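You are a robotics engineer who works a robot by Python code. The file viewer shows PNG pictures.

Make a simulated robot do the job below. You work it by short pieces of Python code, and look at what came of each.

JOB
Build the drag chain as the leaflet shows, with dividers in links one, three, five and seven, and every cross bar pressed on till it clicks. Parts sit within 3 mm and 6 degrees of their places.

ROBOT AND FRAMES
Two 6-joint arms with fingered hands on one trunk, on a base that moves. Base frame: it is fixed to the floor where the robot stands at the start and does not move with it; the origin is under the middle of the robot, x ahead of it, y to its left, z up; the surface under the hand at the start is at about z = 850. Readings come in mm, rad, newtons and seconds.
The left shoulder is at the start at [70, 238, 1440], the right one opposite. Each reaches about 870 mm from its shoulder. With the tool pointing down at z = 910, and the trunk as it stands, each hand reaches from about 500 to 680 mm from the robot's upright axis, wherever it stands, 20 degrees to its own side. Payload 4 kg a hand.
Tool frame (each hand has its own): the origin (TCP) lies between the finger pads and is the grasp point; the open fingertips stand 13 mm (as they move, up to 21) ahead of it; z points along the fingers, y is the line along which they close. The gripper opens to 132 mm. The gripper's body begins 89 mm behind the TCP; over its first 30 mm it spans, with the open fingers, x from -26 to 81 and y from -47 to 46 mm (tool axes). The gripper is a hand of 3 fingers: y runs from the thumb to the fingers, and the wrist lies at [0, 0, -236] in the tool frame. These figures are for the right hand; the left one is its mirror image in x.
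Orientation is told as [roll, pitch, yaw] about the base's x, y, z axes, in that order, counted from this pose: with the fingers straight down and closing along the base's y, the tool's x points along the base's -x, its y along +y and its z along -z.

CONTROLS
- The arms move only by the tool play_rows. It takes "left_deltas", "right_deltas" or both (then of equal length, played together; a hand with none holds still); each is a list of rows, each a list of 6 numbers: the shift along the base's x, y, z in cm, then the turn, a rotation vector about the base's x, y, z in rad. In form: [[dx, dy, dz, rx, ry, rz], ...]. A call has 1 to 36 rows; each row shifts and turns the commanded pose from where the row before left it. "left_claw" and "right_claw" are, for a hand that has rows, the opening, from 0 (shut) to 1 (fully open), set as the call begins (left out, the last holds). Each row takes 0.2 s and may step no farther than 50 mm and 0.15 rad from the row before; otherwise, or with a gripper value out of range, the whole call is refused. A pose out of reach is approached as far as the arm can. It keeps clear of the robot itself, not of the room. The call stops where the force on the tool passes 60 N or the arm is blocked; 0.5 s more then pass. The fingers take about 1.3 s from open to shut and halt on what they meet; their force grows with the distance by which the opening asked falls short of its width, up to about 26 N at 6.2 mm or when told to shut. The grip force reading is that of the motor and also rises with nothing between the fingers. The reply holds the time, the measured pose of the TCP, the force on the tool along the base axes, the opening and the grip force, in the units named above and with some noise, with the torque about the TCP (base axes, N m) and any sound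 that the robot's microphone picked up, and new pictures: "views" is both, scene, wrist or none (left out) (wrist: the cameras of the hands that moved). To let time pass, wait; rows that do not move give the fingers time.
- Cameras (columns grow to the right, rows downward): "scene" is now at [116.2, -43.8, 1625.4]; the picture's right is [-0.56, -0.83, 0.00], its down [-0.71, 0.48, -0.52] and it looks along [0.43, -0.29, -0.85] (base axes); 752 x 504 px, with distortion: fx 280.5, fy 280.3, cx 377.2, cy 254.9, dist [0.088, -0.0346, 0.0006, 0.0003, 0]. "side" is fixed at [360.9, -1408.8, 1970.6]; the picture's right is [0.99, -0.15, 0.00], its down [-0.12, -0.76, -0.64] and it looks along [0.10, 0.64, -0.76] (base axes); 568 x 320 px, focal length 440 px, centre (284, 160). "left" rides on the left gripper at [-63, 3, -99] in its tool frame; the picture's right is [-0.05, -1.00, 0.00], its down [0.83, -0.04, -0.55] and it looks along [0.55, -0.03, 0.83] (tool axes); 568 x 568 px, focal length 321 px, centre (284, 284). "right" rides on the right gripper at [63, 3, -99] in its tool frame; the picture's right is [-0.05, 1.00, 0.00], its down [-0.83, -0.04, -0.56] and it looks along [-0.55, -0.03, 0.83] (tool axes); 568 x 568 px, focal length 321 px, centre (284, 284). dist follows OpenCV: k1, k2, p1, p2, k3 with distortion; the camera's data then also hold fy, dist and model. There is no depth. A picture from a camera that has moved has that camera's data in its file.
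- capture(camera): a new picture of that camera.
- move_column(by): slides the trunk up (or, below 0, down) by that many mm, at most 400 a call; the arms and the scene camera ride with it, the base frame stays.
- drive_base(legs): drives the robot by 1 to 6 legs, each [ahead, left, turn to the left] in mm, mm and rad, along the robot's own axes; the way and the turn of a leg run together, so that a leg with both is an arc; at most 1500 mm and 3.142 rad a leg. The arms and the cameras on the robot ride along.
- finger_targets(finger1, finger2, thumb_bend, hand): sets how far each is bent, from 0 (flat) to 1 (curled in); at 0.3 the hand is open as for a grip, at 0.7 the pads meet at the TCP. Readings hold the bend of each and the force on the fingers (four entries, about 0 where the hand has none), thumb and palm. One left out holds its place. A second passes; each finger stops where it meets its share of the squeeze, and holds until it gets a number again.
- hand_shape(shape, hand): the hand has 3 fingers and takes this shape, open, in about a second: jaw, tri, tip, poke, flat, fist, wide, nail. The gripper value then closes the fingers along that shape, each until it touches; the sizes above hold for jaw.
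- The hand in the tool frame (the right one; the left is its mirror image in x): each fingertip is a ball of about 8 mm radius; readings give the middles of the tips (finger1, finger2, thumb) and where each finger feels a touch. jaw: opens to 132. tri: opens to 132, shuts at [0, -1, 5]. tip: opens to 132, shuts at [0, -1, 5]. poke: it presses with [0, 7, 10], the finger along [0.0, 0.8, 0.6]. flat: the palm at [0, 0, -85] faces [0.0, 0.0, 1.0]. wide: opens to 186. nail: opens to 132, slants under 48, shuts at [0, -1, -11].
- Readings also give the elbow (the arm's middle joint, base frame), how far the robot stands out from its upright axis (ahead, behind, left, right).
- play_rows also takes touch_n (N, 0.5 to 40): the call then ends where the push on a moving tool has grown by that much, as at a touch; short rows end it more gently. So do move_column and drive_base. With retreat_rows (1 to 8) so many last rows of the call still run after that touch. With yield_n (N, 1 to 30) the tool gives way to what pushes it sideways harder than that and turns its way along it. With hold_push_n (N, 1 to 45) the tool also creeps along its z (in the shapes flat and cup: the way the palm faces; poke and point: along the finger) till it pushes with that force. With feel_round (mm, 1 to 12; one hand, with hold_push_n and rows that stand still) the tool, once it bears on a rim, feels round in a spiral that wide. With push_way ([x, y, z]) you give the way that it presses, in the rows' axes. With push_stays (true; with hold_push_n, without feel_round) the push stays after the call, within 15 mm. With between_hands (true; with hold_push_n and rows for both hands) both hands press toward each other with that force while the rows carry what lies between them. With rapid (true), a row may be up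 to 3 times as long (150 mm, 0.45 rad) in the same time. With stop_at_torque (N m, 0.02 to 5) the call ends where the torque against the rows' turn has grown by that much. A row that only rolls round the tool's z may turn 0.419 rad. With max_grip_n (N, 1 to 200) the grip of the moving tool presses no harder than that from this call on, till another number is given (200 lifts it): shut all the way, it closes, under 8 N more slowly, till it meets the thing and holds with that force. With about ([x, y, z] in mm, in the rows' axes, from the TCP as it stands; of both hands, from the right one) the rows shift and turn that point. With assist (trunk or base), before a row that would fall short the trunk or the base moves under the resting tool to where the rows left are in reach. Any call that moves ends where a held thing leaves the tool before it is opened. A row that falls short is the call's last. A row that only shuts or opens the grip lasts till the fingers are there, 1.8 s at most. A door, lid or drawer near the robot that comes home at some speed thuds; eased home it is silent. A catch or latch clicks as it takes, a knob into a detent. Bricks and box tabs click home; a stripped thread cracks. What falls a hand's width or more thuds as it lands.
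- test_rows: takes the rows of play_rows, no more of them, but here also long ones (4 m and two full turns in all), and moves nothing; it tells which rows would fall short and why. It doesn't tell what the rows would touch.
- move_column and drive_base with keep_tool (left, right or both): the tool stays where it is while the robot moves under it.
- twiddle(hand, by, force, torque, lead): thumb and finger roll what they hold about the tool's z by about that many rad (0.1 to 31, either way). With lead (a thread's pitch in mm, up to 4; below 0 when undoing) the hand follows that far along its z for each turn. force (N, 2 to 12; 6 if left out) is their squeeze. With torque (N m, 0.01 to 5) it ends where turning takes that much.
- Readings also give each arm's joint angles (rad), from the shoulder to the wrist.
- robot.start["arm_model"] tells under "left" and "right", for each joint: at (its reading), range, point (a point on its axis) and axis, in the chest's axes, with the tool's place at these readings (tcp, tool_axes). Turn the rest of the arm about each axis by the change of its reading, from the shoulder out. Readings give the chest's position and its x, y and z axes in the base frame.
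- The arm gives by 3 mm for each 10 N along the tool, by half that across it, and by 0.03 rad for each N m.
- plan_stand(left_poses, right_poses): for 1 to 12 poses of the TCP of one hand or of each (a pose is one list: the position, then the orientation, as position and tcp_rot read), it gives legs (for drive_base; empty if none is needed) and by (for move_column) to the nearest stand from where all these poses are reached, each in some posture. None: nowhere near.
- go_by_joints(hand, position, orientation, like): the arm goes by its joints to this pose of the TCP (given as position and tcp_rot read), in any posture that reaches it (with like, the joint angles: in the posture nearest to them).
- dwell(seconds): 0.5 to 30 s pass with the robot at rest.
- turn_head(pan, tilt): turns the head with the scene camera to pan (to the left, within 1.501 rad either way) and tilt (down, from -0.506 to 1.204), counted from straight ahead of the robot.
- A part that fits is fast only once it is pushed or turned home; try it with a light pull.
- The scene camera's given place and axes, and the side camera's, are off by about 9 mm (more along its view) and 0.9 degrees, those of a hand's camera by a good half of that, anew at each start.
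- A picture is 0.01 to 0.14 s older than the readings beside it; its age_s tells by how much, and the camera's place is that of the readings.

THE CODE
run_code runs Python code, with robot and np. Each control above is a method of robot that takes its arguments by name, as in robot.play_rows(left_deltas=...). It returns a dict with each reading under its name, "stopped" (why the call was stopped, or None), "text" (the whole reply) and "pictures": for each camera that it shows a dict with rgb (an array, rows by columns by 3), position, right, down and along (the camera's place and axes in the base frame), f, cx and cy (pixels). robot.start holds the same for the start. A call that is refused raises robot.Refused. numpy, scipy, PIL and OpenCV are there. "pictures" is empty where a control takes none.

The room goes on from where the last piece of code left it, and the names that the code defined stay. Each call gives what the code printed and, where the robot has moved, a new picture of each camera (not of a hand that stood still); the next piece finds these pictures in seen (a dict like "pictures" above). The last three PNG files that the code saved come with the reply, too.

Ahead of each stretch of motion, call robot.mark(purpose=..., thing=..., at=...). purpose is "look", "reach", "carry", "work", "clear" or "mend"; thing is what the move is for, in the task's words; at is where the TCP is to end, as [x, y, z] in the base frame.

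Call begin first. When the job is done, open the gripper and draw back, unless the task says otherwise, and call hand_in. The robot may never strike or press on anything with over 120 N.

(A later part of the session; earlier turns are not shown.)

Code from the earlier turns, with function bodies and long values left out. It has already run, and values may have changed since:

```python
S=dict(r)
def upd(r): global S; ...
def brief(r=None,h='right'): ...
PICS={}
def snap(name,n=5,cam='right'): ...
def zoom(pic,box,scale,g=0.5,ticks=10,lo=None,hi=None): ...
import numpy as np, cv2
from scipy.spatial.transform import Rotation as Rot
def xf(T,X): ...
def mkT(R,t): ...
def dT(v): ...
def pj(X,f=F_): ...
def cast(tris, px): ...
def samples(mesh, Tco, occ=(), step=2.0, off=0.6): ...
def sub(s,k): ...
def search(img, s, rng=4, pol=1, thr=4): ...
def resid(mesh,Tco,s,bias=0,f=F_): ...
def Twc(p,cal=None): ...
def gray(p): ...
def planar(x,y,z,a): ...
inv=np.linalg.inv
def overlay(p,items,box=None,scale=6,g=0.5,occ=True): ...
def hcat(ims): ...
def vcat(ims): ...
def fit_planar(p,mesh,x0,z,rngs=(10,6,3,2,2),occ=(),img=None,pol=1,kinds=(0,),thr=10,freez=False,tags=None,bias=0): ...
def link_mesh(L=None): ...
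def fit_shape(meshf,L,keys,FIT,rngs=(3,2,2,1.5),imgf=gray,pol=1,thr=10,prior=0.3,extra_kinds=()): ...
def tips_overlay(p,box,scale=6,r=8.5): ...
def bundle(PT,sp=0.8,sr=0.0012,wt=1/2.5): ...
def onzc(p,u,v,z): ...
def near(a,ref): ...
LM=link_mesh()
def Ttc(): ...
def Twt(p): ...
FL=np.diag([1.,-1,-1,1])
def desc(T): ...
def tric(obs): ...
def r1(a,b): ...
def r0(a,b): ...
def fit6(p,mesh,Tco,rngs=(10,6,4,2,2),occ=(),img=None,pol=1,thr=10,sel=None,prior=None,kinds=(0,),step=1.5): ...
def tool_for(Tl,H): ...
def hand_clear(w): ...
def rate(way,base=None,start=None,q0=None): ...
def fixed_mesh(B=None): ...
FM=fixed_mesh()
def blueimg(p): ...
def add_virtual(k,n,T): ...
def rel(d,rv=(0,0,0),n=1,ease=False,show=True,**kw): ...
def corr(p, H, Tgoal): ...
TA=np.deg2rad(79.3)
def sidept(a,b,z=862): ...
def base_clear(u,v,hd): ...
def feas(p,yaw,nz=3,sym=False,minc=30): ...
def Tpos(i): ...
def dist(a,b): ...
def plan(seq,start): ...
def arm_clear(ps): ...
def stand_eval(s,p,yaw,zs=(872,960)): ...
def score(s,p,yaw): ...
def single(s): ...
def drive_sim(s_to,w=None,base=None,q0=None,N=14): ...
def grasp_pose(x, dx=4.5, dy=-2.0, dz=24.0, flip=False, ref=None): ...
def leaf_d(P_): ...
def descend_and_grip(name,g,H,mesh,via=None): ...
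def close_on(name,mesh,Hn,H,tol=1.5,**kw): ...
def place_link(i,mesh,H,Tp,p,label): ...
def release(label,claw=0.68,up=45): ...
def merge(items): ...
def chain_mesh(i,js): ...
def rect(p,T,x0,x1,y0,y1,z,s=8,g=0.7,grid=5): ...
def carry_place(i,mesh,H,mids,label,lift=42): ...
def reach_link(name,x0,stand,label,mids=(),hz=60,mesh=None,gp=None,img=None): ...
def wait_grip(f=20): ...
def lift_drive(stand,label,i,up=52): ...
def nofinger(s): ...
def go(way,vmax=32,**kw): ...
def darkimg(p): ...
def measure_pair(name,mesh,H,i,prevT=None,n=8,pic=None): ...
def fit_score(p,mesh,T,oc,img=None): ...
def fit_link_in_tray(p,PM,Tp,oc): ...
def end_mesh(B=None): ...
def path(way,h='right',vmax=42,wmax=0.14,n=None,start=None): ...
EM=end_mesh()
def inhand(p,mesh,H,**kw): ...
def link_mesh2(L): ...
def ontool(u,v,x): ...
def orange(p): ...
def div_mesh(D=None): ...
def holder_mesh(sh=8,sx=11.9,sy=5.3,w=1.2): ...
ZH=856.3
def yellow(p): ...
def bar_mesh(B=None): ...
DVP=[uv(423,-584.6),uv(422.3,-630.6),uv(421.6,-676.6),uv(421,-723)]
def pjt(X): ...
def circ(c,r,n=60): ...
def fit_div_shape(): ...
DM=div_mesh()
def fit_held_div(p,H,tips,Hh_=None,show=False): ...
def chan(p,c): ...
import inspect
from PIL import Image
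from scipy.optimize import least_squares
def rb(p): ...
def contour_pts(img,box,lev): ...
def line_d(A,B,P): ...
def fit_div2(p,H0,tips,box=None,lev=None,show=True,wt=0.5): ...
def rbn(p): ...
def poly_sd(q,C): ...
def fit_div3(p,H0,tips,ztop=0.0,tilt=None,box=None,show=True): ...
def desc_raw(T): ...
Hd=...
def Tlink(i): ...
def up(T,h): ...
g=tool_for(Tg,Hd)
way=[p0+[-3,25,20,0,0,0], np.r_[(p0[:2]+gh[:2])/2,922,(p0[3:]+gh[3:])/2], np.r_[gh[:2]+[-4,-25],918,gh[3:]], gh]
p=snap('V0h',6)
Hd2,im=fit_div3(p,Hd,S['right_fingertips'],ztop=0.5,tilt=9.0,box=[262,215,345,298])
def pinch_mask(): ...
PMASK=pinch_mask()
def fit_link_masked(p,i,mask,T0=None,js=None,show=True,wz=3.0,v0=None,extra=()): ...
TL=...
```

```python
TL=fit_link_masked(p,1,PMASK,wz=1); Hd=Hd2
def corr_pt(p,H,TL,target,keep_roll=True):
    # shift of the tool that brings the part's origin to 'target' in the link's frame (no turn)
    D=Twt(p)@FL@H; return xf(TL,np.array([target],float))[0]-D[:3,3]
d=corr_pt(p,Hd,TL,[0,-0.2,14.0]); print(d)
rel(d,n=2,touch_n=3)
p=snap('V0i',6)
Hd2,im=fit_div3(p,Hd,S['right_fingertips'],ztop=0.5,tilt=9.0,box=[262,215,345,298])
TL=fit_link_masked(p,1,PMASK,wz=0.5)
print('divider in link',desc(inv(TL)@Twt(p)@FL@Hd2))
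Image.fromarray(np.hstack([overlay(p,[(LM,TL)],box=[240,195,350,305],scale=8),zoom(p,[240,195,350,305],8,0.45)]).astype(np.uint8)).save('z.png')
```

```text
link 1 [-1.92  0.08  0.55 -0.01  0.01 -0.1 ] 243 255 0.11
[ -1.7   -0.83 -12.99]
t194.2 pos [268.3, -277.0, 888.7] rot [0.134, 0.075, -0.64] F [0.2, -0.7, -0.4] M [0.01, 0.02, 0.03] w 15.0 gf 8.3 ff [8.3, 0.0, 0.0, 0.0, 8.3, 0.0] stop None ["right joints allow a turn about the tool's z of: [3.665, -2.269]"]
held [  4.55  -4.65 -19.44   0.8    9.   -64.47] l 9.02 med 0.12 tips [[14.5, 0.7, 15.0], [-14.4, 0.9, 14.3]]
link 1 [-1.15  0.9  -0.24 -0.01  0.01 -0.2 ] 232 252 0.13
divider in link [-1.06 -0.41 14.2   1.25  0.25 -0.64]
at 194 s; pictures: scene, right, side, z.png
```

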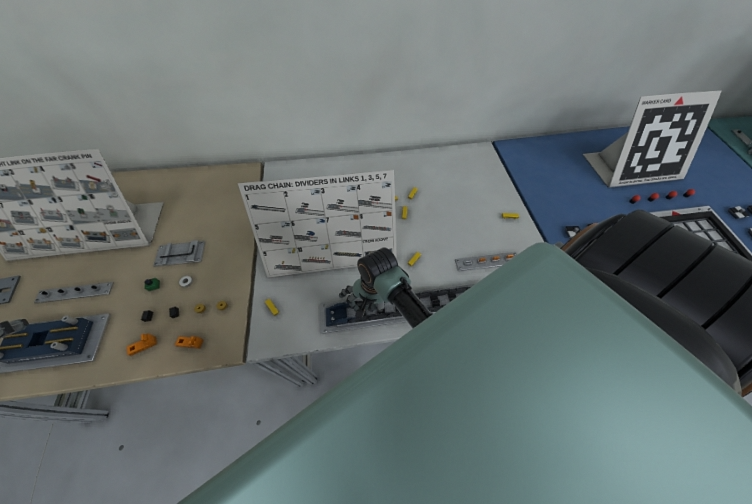

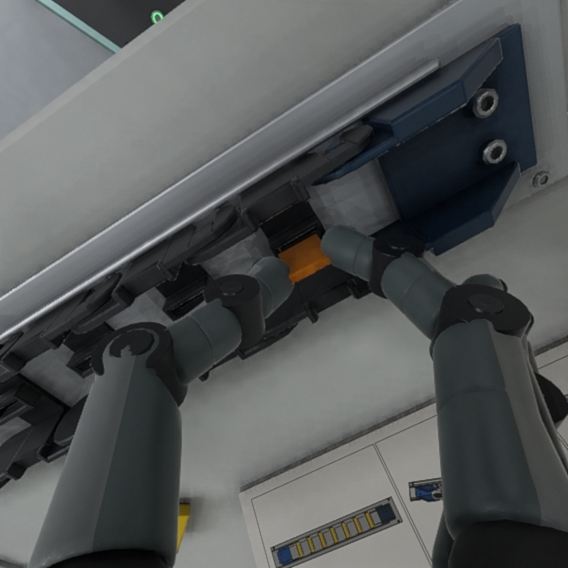

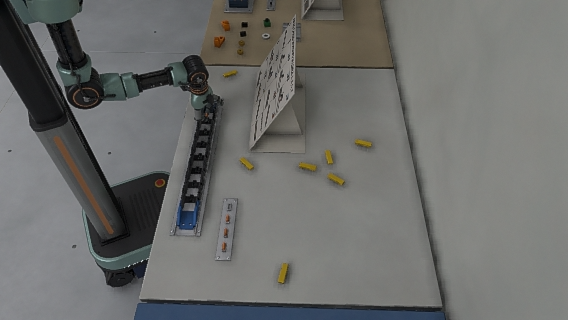

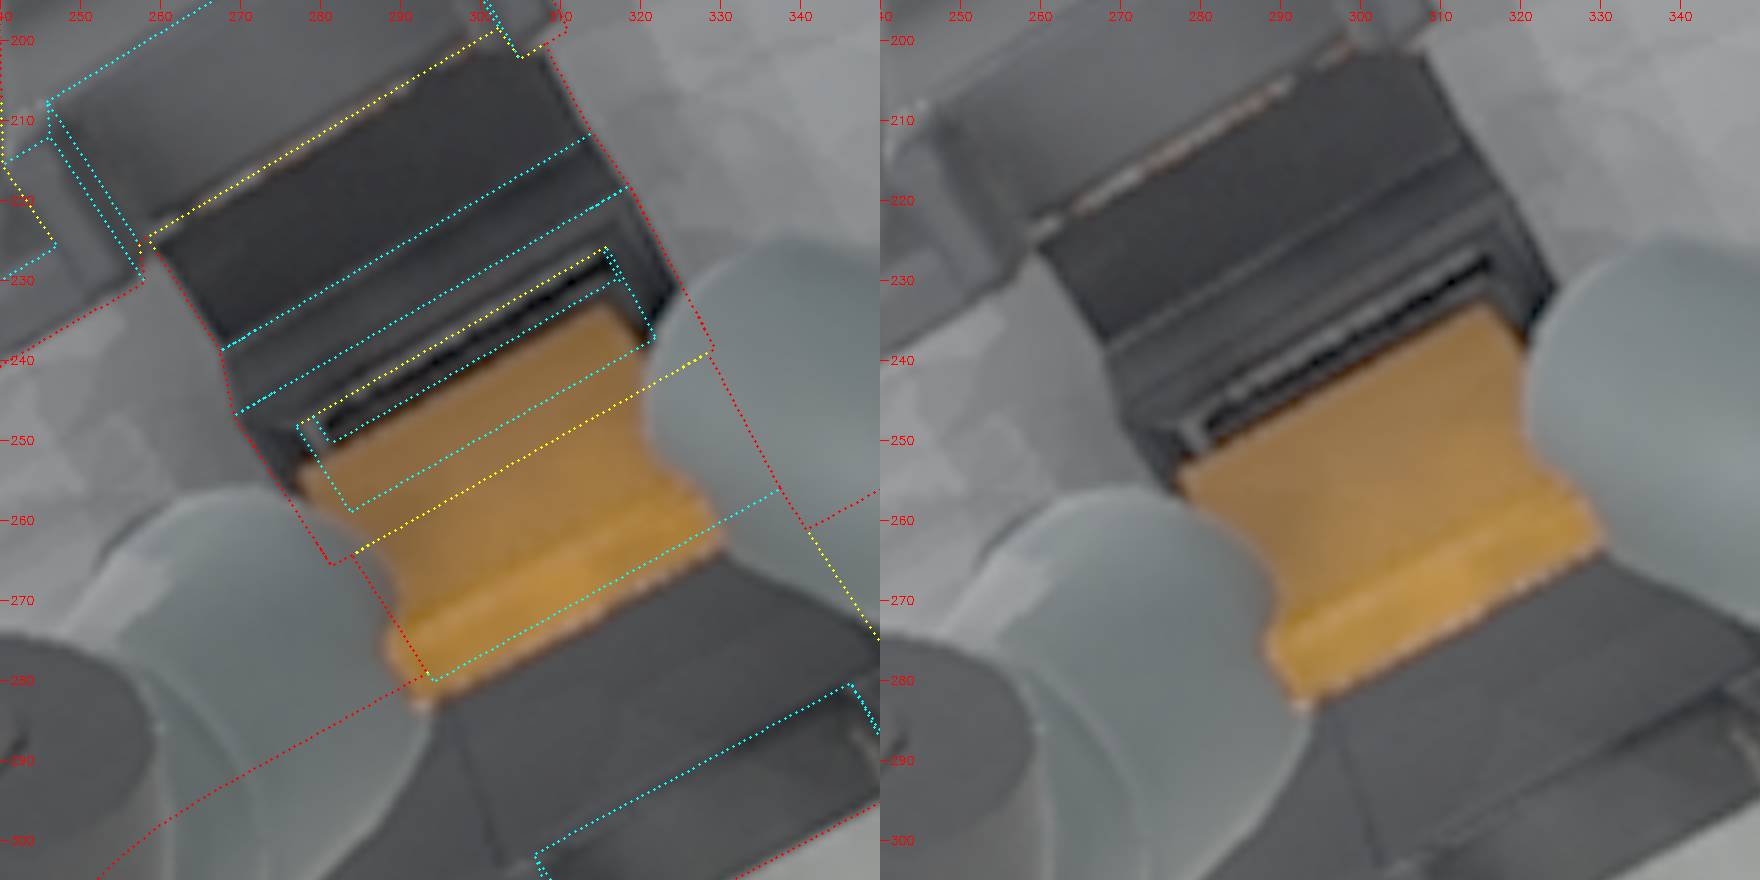

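```python
Hd=Hd2
d=corr_pt(p,Hd,TL,[0,-0.2,12.5]); print(d)
rows=[list(np.r_[d/10,0,0,0])]+[[0,0,-0.3,0,0,0]]*3+[[0,0,-0.2,0,0,0]]
r=upd(robot.play_rows(right_deltas=rows,touch_n=3)); brief()
p=snap('V0j',6)
TL=fit_link_masked(p,1,PMASK,wz=0.5)
print('divider in link',desc(inv(TL)@Twt(p)@FL@Hd), S['right_fingertips'])
Image.fromarray(np.hstack([overlay(p,[(LM,TL)],box=[240,195,350,305],scale=8),zoom(p,[240,195,350,305],8,0.45)]).astype(np.uint8)).save('z.png')
```

```text
[-0.01  1.08 -1.7 ]
t196.1 pos [268.2, -277.7, 878.3] rot [0.134, 0.071, -0.641] F [-1.0, 0.4, 1.2] M [-0.05, 0.02, 0.02] w 15.0 gf 8.4 ff [8.3, 0.0, 0.1, 0.0, 8.9, 0.0] stop stopped in row 5 (right hand): the force on the tool changed by as much as was asked; the commanded pose now lies on the row's line, as far along as the tool got ["right joints allow a turn about the tool's z of: [3.665, -2.269]", "stopped in row 5 (right hand): the force on the tool changed by as much as was asked; the commanded pose now lies on the row's line, as far along as the tool got"]
link 1 [-1.85 -0.52 -0.22 -0.01  0.01 -0.15] 219 241 0.15
divider in link [-0.38 -0.8   3.81  1.21  0.27 -0.59] [[12.2, 19.5, 6.9], [-11.8, 76.2, 5.4], [-0.3, -7.8, 3.7]]
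at 196 s; pictures: scene, right, side, z.png
```

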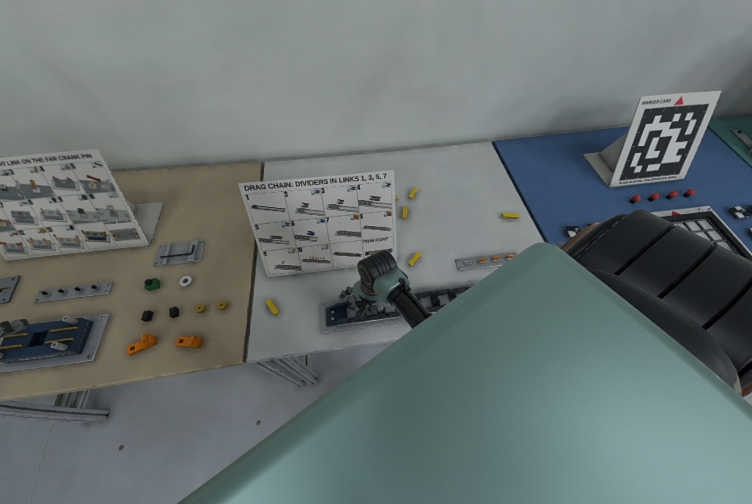

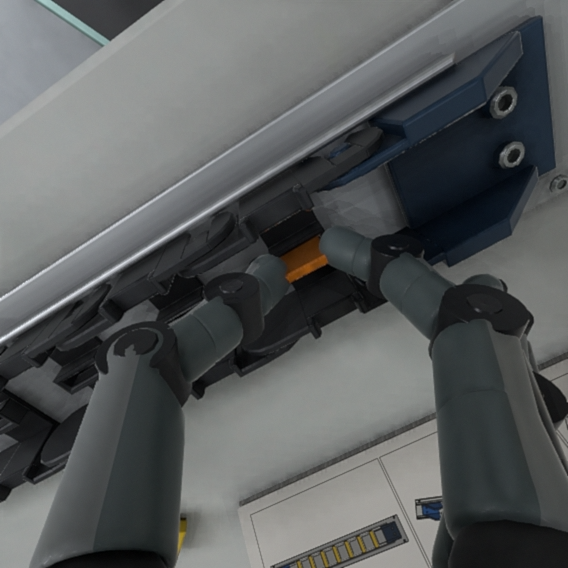

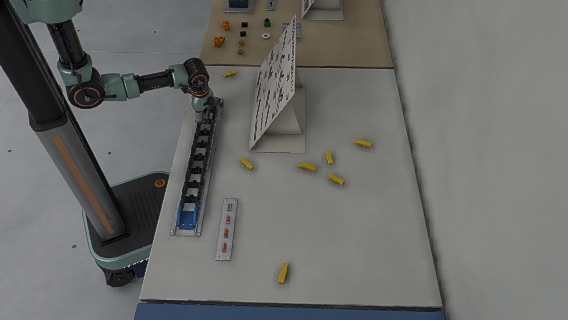

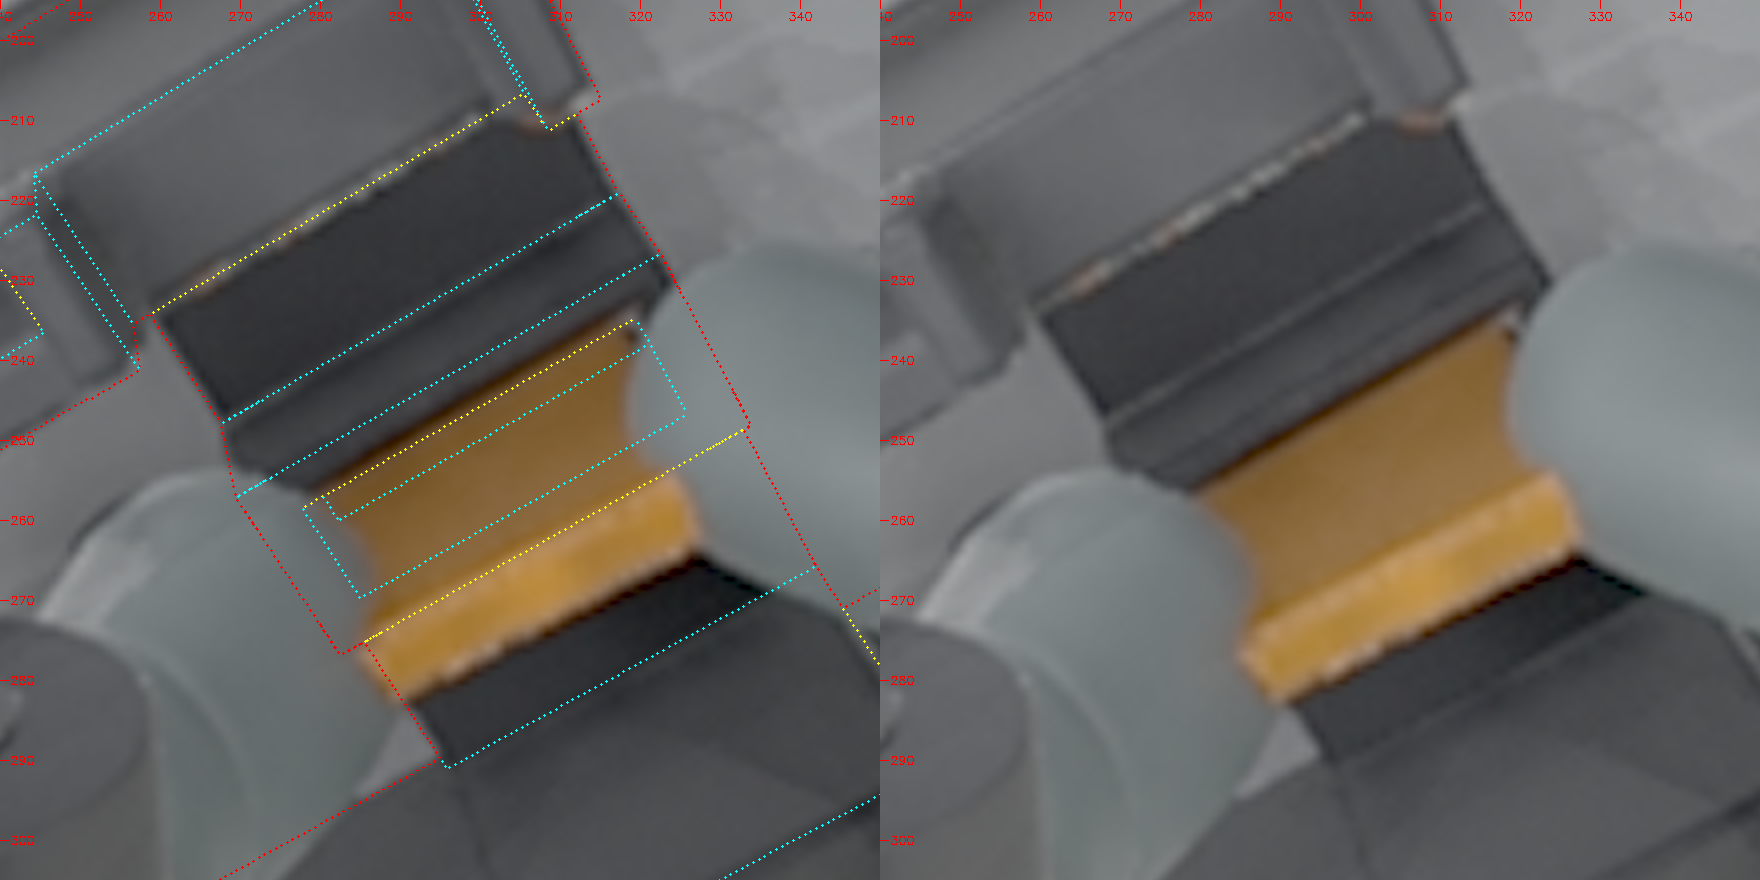

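```python
robot.mark(purpose='clear',thing='divider in link one',at=list(np.array(S['right_position'])+[0,0,30]))
r=upd(robot.finger_targets(finger1=0.585,thumb_bend=0.655,hand='right')); brief(); print(S['right_fingertips'],S['right_bend'])
p1=snap('V0k',4)
rel([0,0,28],n=3,ease=True)
p=snap('V0l',6)
TL=fit_link_masked(p,1,PMASK,wz=0.5)
Image.fromarray(np.hstack([zoom(p1,[240,195,350,305],8,0.45),overlay(p,[(DM,TL@planar(0,0,3,0))],box=[240,185,350,295],scale=8)]).astype(np.uint8)).save('z.png')
```

```text
t197.2 pos [269.3, -276.4, 876.4] rot [0.135, 0.071, -0.641] F [-0.3, 0.0, -0.3] M [-0.02, -0.02, 0.02] w 30.7 gf 0.0 ff [0.1, 0.0, 0.1, 0.1, 0.0, 0.0] stop None []
[[11.5, 26.9, 4.9], [-11.8, 76.2, 5.4], [0.0, -16.5, 4.1]] [0.58, 0.28, 0.65]
t198.3 pos [267.0, -275.5, 905.4] rot [0.135, 0.071, -0.642] F [-0.8, 0.0, -0.2] M [-0.02, -0.01, -0.01] w 31.2 gf 0.0 ff [0.0, 0.0, 0.0, 0.0, 0.0, 0.0] stop None ["right joints allow a turn about the tool's z of: [3.665, -2.269]"]
link 1 [-0.92  0.79 -0.23 -0.01  0.01 -0.25] 223 238 0.1
at 198 s; pictures: scene, right, side, z.png
```

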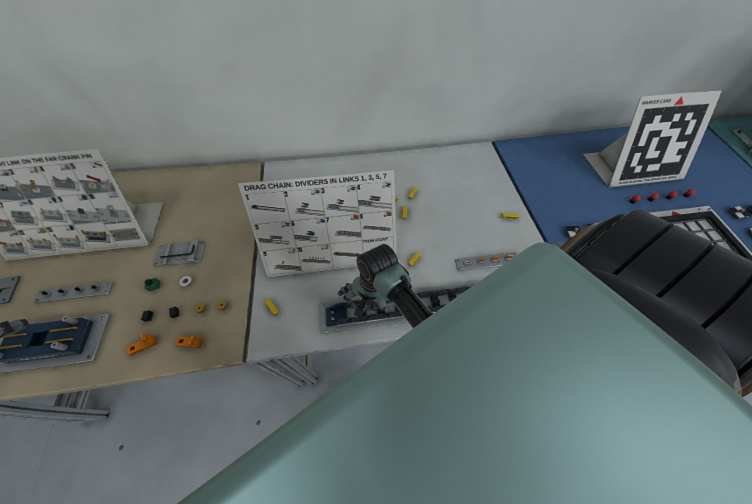

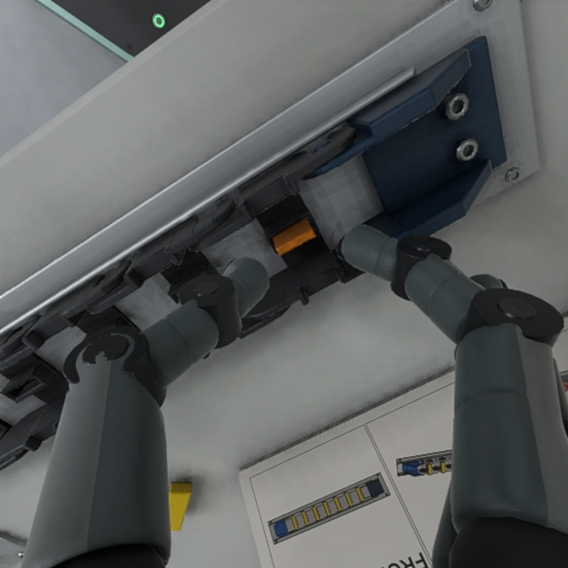

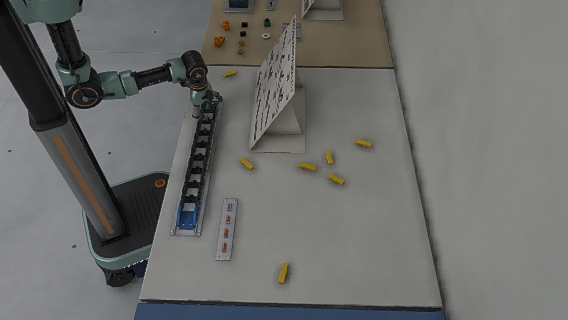

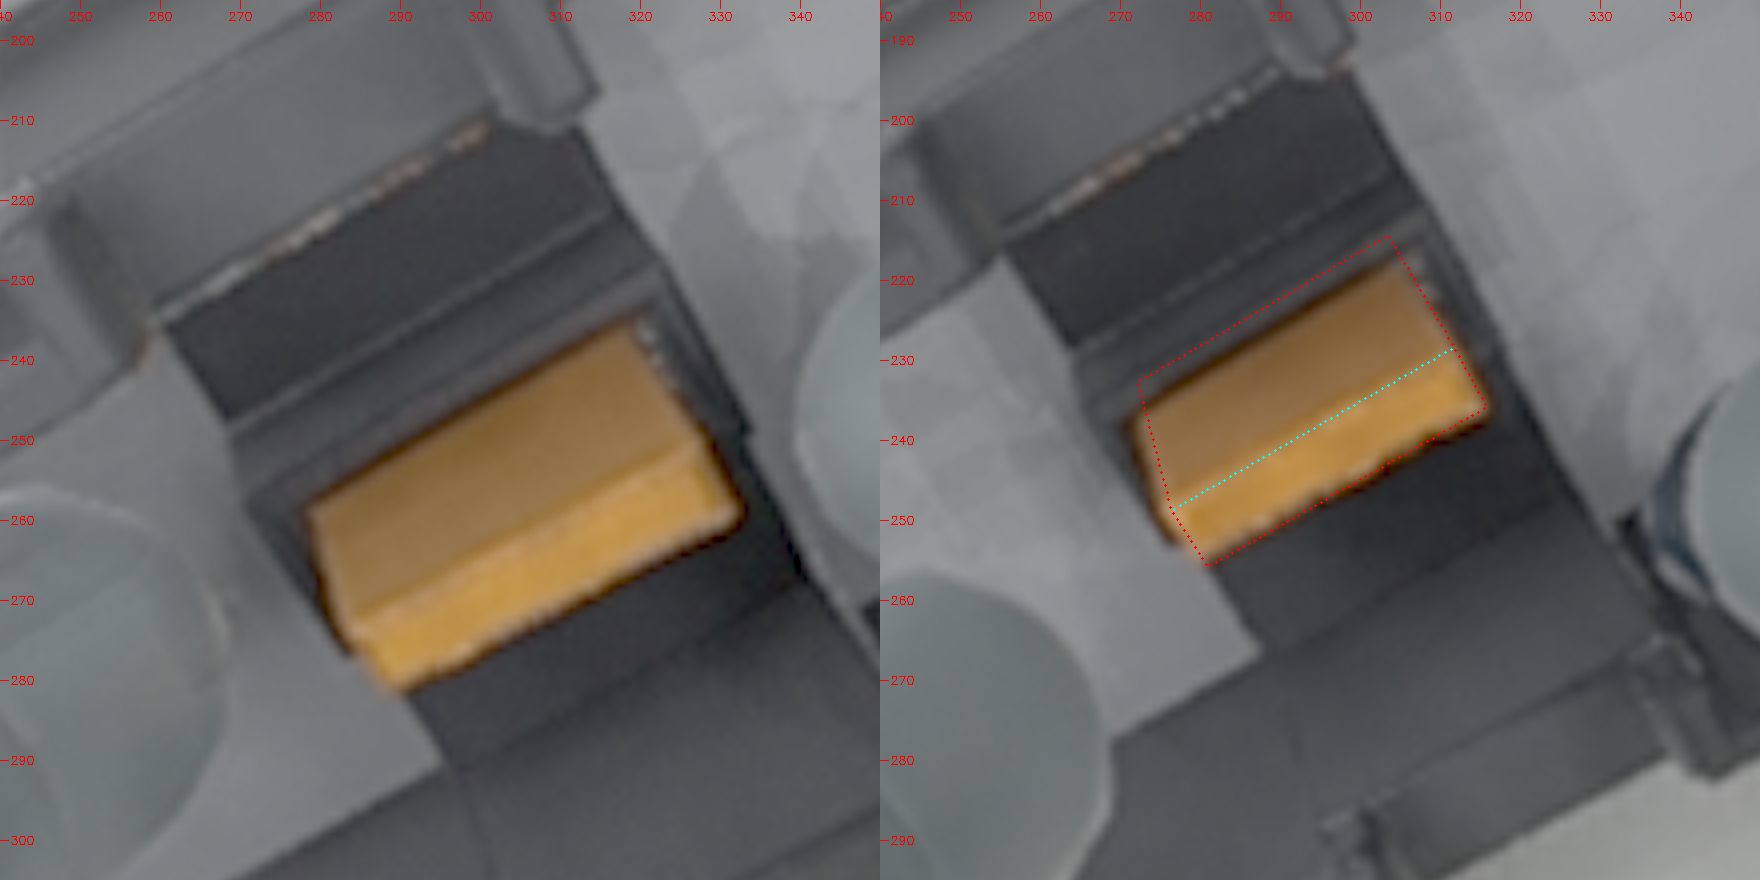

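```python
Image.fromarray(np.hstack([zoom(p,[150,240,290,380],6,0.45),zoom(p,[325,205,465,345],6,0.45)]).astype(np.uint8)).save('z.png')
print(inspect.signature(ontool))
def ray_x(u,v,x):
    T=Ttc(); o=T[:3,3]; d=T[:3,:3]@np.array([(u-284)/321.4,(v-284)/321.4,1]); return o+d*(x-o[0])/d[0]
for x in (8,9,10,11,12): print(x,ray_x(206,287,x).round(1),pjt(ray_x(206,287,x)*[-1,1,1]).round(1), np.linalg.norm(ray_x(178,290,x)-ray_x(235,290,x))/2)
```

```text
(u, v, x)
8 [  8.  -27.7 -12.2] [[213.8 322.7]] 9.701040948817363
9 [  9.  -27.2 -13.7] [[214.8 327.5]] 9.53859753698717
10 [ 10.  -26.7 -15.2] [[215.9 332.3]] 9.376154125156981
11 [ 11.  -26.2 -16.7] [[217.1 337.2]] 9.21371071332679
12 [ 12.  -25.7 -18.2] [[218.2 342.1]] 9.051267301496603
at 198 s; pictures: z.png
```

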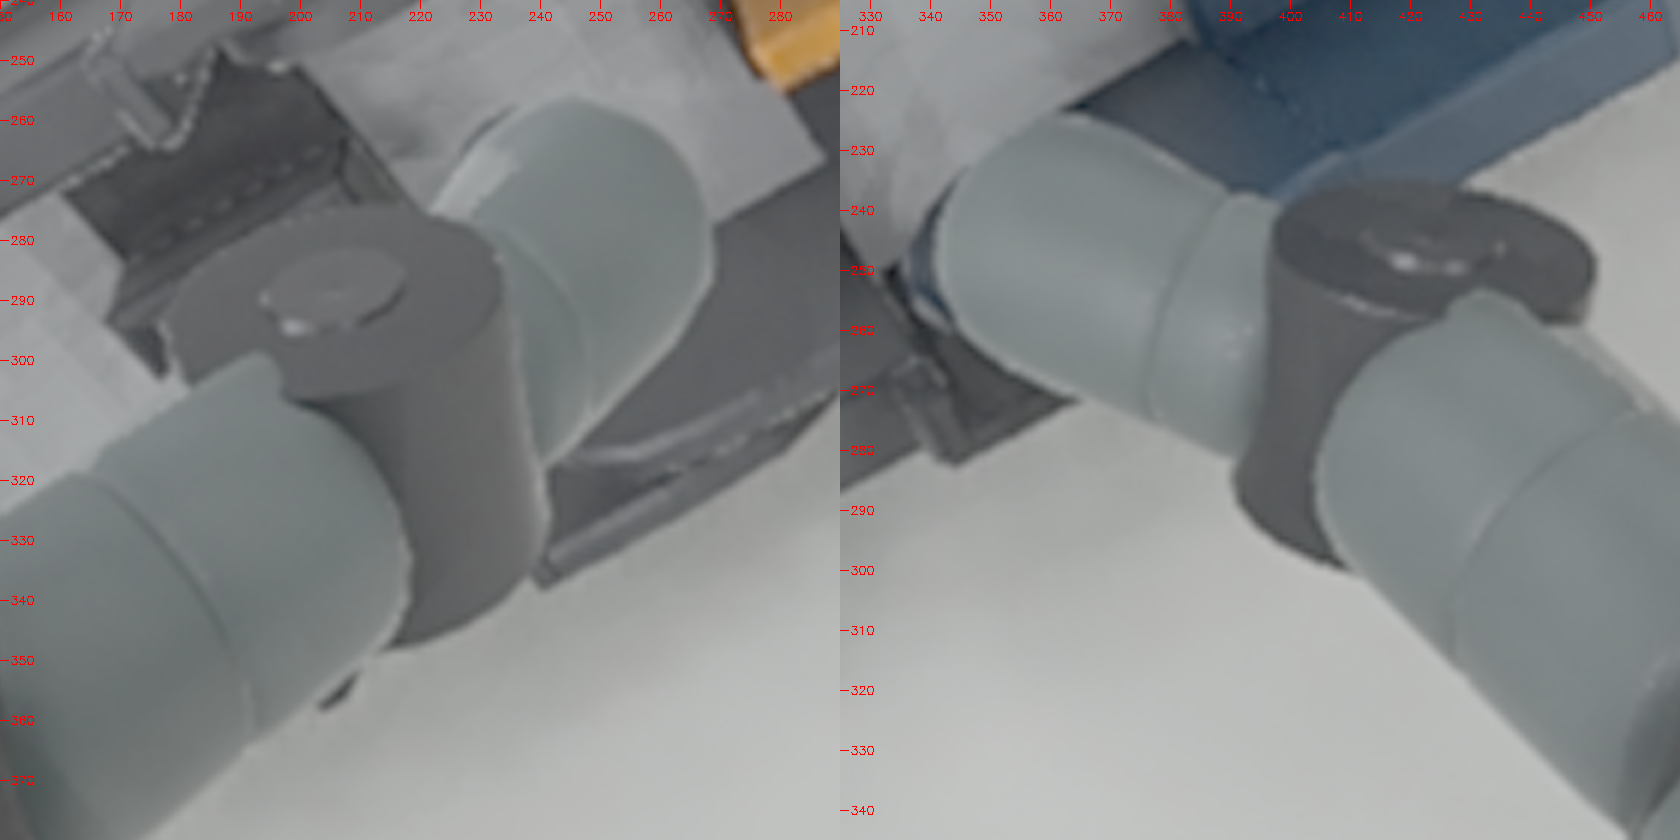

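```python
mid=xf(Hd,np.array([[0,0.0,14.6]]))[0]   # the point between the pads, in the hand
Rg=Rot.from_euler('xyz',np.deg2rad([0,7.5,-65.0])).as_matrix()
HG=mkT(Rg,mid-Rg@np.array([0,0,15.8])); print(desc(HG))
def fit_div_holder(p,xy,a=None,show=True):
    d=rb(p); Tcw=inv(Twc(p)); a=TA if a is None else a
    K=np.array([[sx*8.9,sy*2.05,z] for sx in (-1,1) for sy in (-1,1) for z in (3,20.2)])
    def T_(v): return Tcw@planar(v[0],v[1],ZH,v[2])
    v=np.r_[xy[:2],a]; q=pj(xf(T_(v),K)); box=[int(q[:,0].min()-14),int(q[:,1].min()-14),int(q[:,0].max()+14),int(q[:,1].max()+14)]
    sub_=d[box[1]:box[3],box[0]:box[2]]; lev=np.percentile(sub_,93)*0.45
    C=contour_pts(d,box,lev)[::4]
    cen=pj(xf(T_(v),np.array([[0,0,14.]])))[0]; sh=C.mean(0)-cen
    P0=onzc(p,*cen,ZH+14); P1=onzc(p,*(cen+sh),ZH+14); v[:2]+=(P1-P0)[:2]
    for fs in (1.5,0.7,0.35):
        T=T_(v); e=pj(xf(T,np.array([[-9,2,11.5],[9,2,11.5],[0,0,20]]))); sgn=np.sign(line_d(e[0],e[1],e[2:])[0]); use=line_d(e[0],e[1],C)*sgn>0
        o=least_squares(lambda v: np.r_[poly_sd(pj(xf(T_(v),K)),C[use])+0.1,(v[2]-a)*10],v,loss='cauchy',f_scale=fs,x_scale=[1,1,.03]); v=o.x
    if show: print('divider',v[:2].round(1),np.rad2deg(v[2]).round(1),use.sum(),np.median(np.abs(o.fun)).round(2))
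    return planar(v[0],v[1],ZH,v[2])
for k in ('V0b','V0c','V0d'): fit_div_holder(PICS[k],DVP[0])
def reach_div(k):
    Td=planar(DVP[k][0],DVP[k][1],ZH,TA); g=tool_for(Td,HG); gh=g+[0,0,19,0,0,0]
    p0=np.r_[S['right_position'],S['right_tcp_rot']]; dv=gh[:2]-p0[:2]; dv/=np.linalg.norm(dv)
    way=[np.r_[p0[:2]+dv*30,914,p0[3:]],np.r_[gh[:2]-dv*30,912,gh[3:]],gh]
    print(g.round(3),rate(way))
    robot.mark(purpose='reach',thing='divider',at=list(g[:3]))
    go(way,vmax=36,check=True)
    p=snap('W%da'%k,5); Td=fit_div_holder(p,DVP[k]); print('in hand',desc(FL@inv(Twt(p))@Td))
    return p,Td
p,Td=reach_div(1)
Image.fromarray(overlay(p,[(DM,Td)],box=[230,185,370,325],scale=7).astype(np.uint8)).save('z.png')
```

```text
[  4.48  -4.93 -20.68  -0.     7.5  -65.  ]
divider [ 315.8 -649. ] 79.3 137 0.1
divider [ 317.6 -647.8] 78.9 142 0.12
divider [ 315.  -648.6] 79.4 162 0.19
[ 307.87 -703.03  875.98    0.12    0.06   -0.62] {'n': 12, 'err': 0.1, 'q1': -0.37, 'q2': (-0.03, 0.96), 'q4': (1.01, 1.79), 'q6': -1.51, 'q7': (-1.25, -0.59), 'arm': 206, 'hand': 69}
t201.9 pos [308.0, -706.2, 894.1] rot [0.118, 0.057, -0.614] F [0.3, -0.2, -0.1] M [0.0, -0.02, 0.0] w 31.3 gf 0.1 ff [0.0, 0.0, 0.0, 0.2, 0.0, 0.0] stop None ["right joints allow a turn about the tool's z of: [4.189, -1.745]"]
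divider [ 307.8 -693.9] 79.2 134 0.16
in hand [  5.29  -5.55 -38.91   0.06   7.5  -65.26]
at 202 s; pictures: scene, right, side, z.png
```

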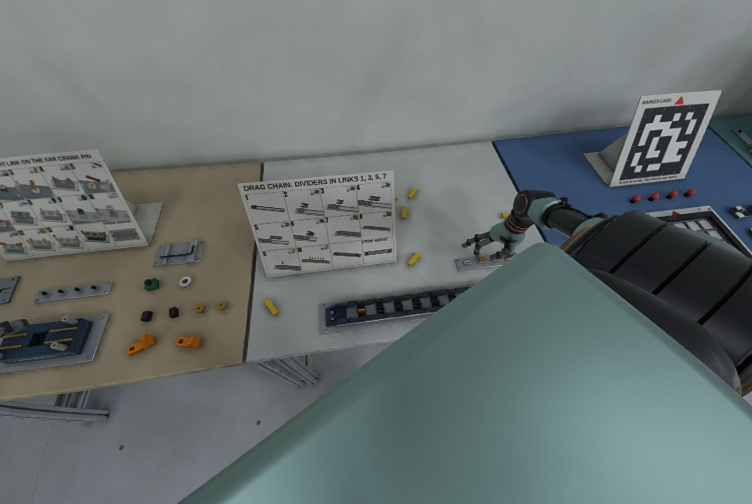

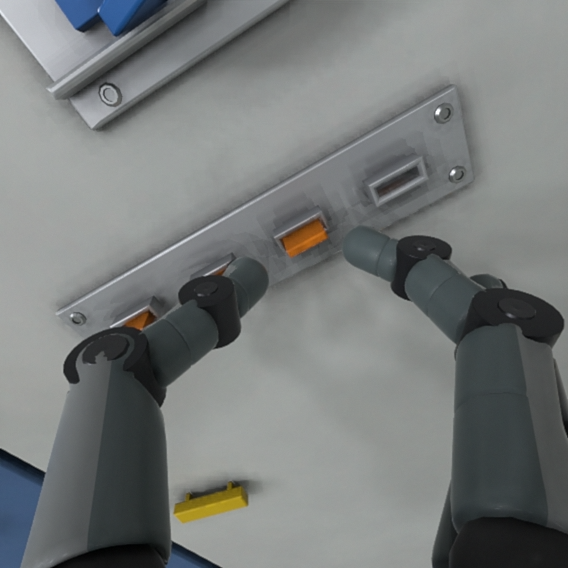

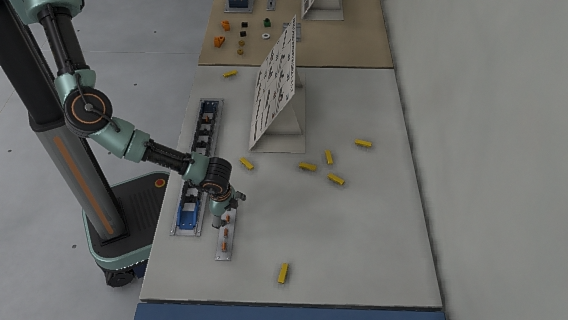

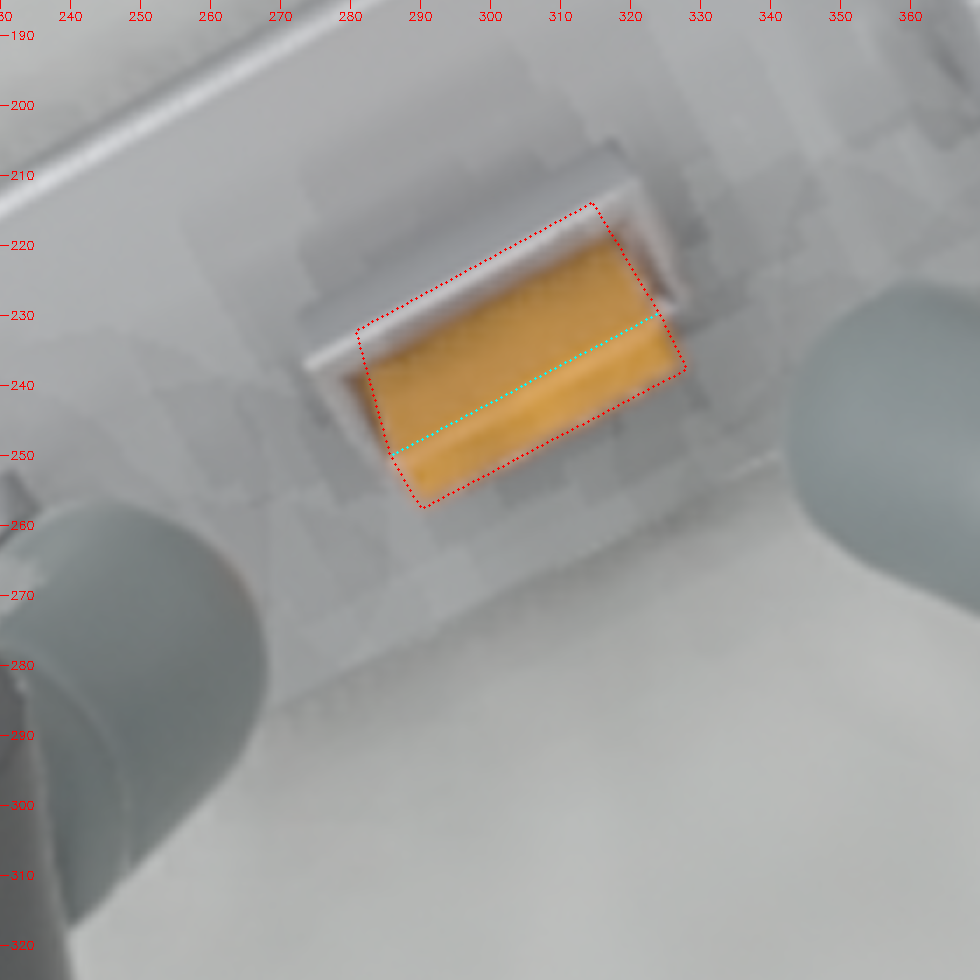

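```python
def down_div(p,Td,k):
    d,rv=corr(p,HG,Td); print(d.round(1),rv.round(3))
    rows=[list(np.r_[d[:2]/10,d[2]/20,0,0,0]),[0,0,d[2]/20,0,0,0]]
    r=upd(robot.play_rows(right_deltas=rows,touch_n=3)); brief()
    p=snap('W%db'%k,5); Td=fit_div_holder(p,Td[:2,3]); H=FL@inv(Twt(p))@Td; print('in hand',desc(H),'want',desc(HG)); print(corr(p,HG,Td)[0].round(1))
    return p,Td
p,Td=down_div(p,Td,1)
Image.fromarray(overlay(p,[(DM,Td)],box=[230,185,370,325],scale=7).astype(np.uint8)).save('z.png')
```

```text
[  0.2   3.3 -18. ] [ 0.    0.   -0.01]
t203.1 pos [307.8, -702.5, 876.1] rot [0.118, 0.057, -0.614] F [-0.3, -0.1, -0.4] M [-0.01, 0.0, -0.02] w 31.3 gf 0.0 ff [0.1, 0.1, 0.0, 0.1, 0.0, 0.1] stop None ["right joints allow a turn about the tool's z of: [4.189, -1.571]"]
divider [ 309.  -693.6] 78.7 154 0.16
in hand [  3.61  -4.6  -21.8   -0.07   7.56 -65.82] want [  4.48  -4.93 -20.68  -0.     7.5  -65.  ]
[ 0.4 -0.6 -1.2]
at 203 s; pictures: scene, right, side, z.png
```

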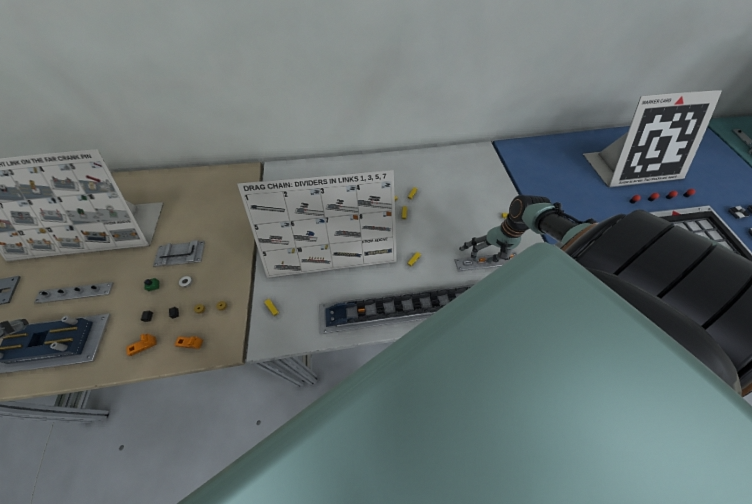

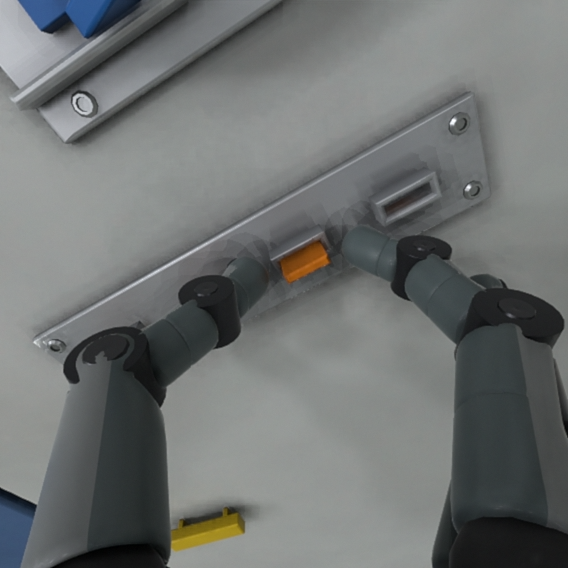

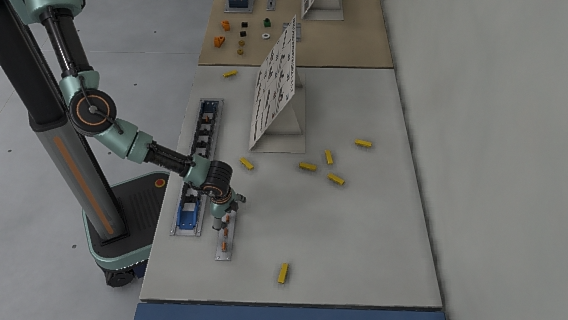

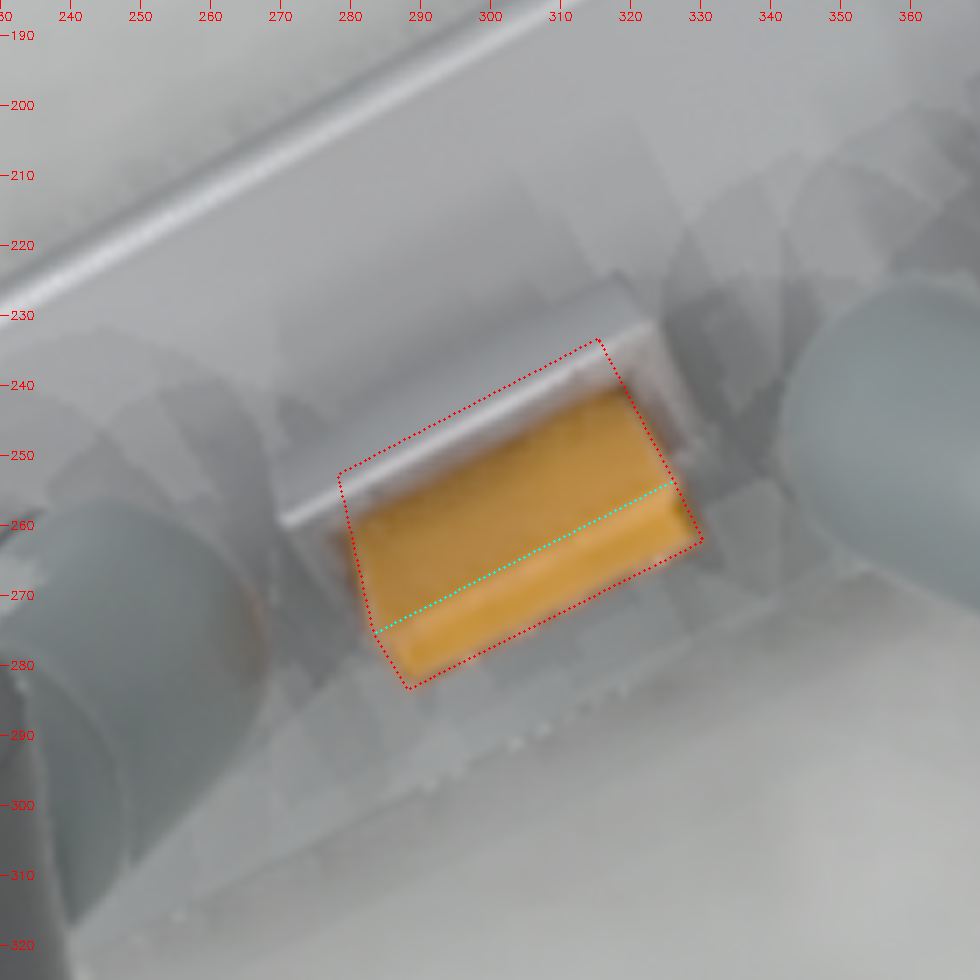

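```python
def close_div(k):
    r=upd(robot.finger_targets(finger1=0.72,thumb_bend=0.72,hand='right')); brief(); print(S['right_fingertips'],S['right_bend'],S.get('right_touch'))
    return snap('W%dc'%k,4)
p=close_div(1)
Image.fromarray(np.hstack([zoom(p,[240,195,370,325],7,0.5),zoom(PICS['V0g'],[240,195,370,325],7,0.5)]).astype(np.uint8)).save('z.png')
```

```text
t204.4 pos [305.8, -702.9, 876.6] rot [0.118, 0.057, -0.616] F [-1.0, -0.8, 0.1] M [-0.04, 0.01, 0.01] w 15.5 gf 6.5 ff [5.9, 0.0, 0.1, 0.0, 7.9, 0.0] stop None []
[[12.4, 22.3, 7.0], [-11.8, 76.2, 5.4], [0.0, -6.6, 2.9]] [0.61, 0.28, 0.72] [[8.8, 16.8, 5.7], None, [2.3, 0.4, 5.2]]
at 204 s; pictures: scene, right, side, z.png
```

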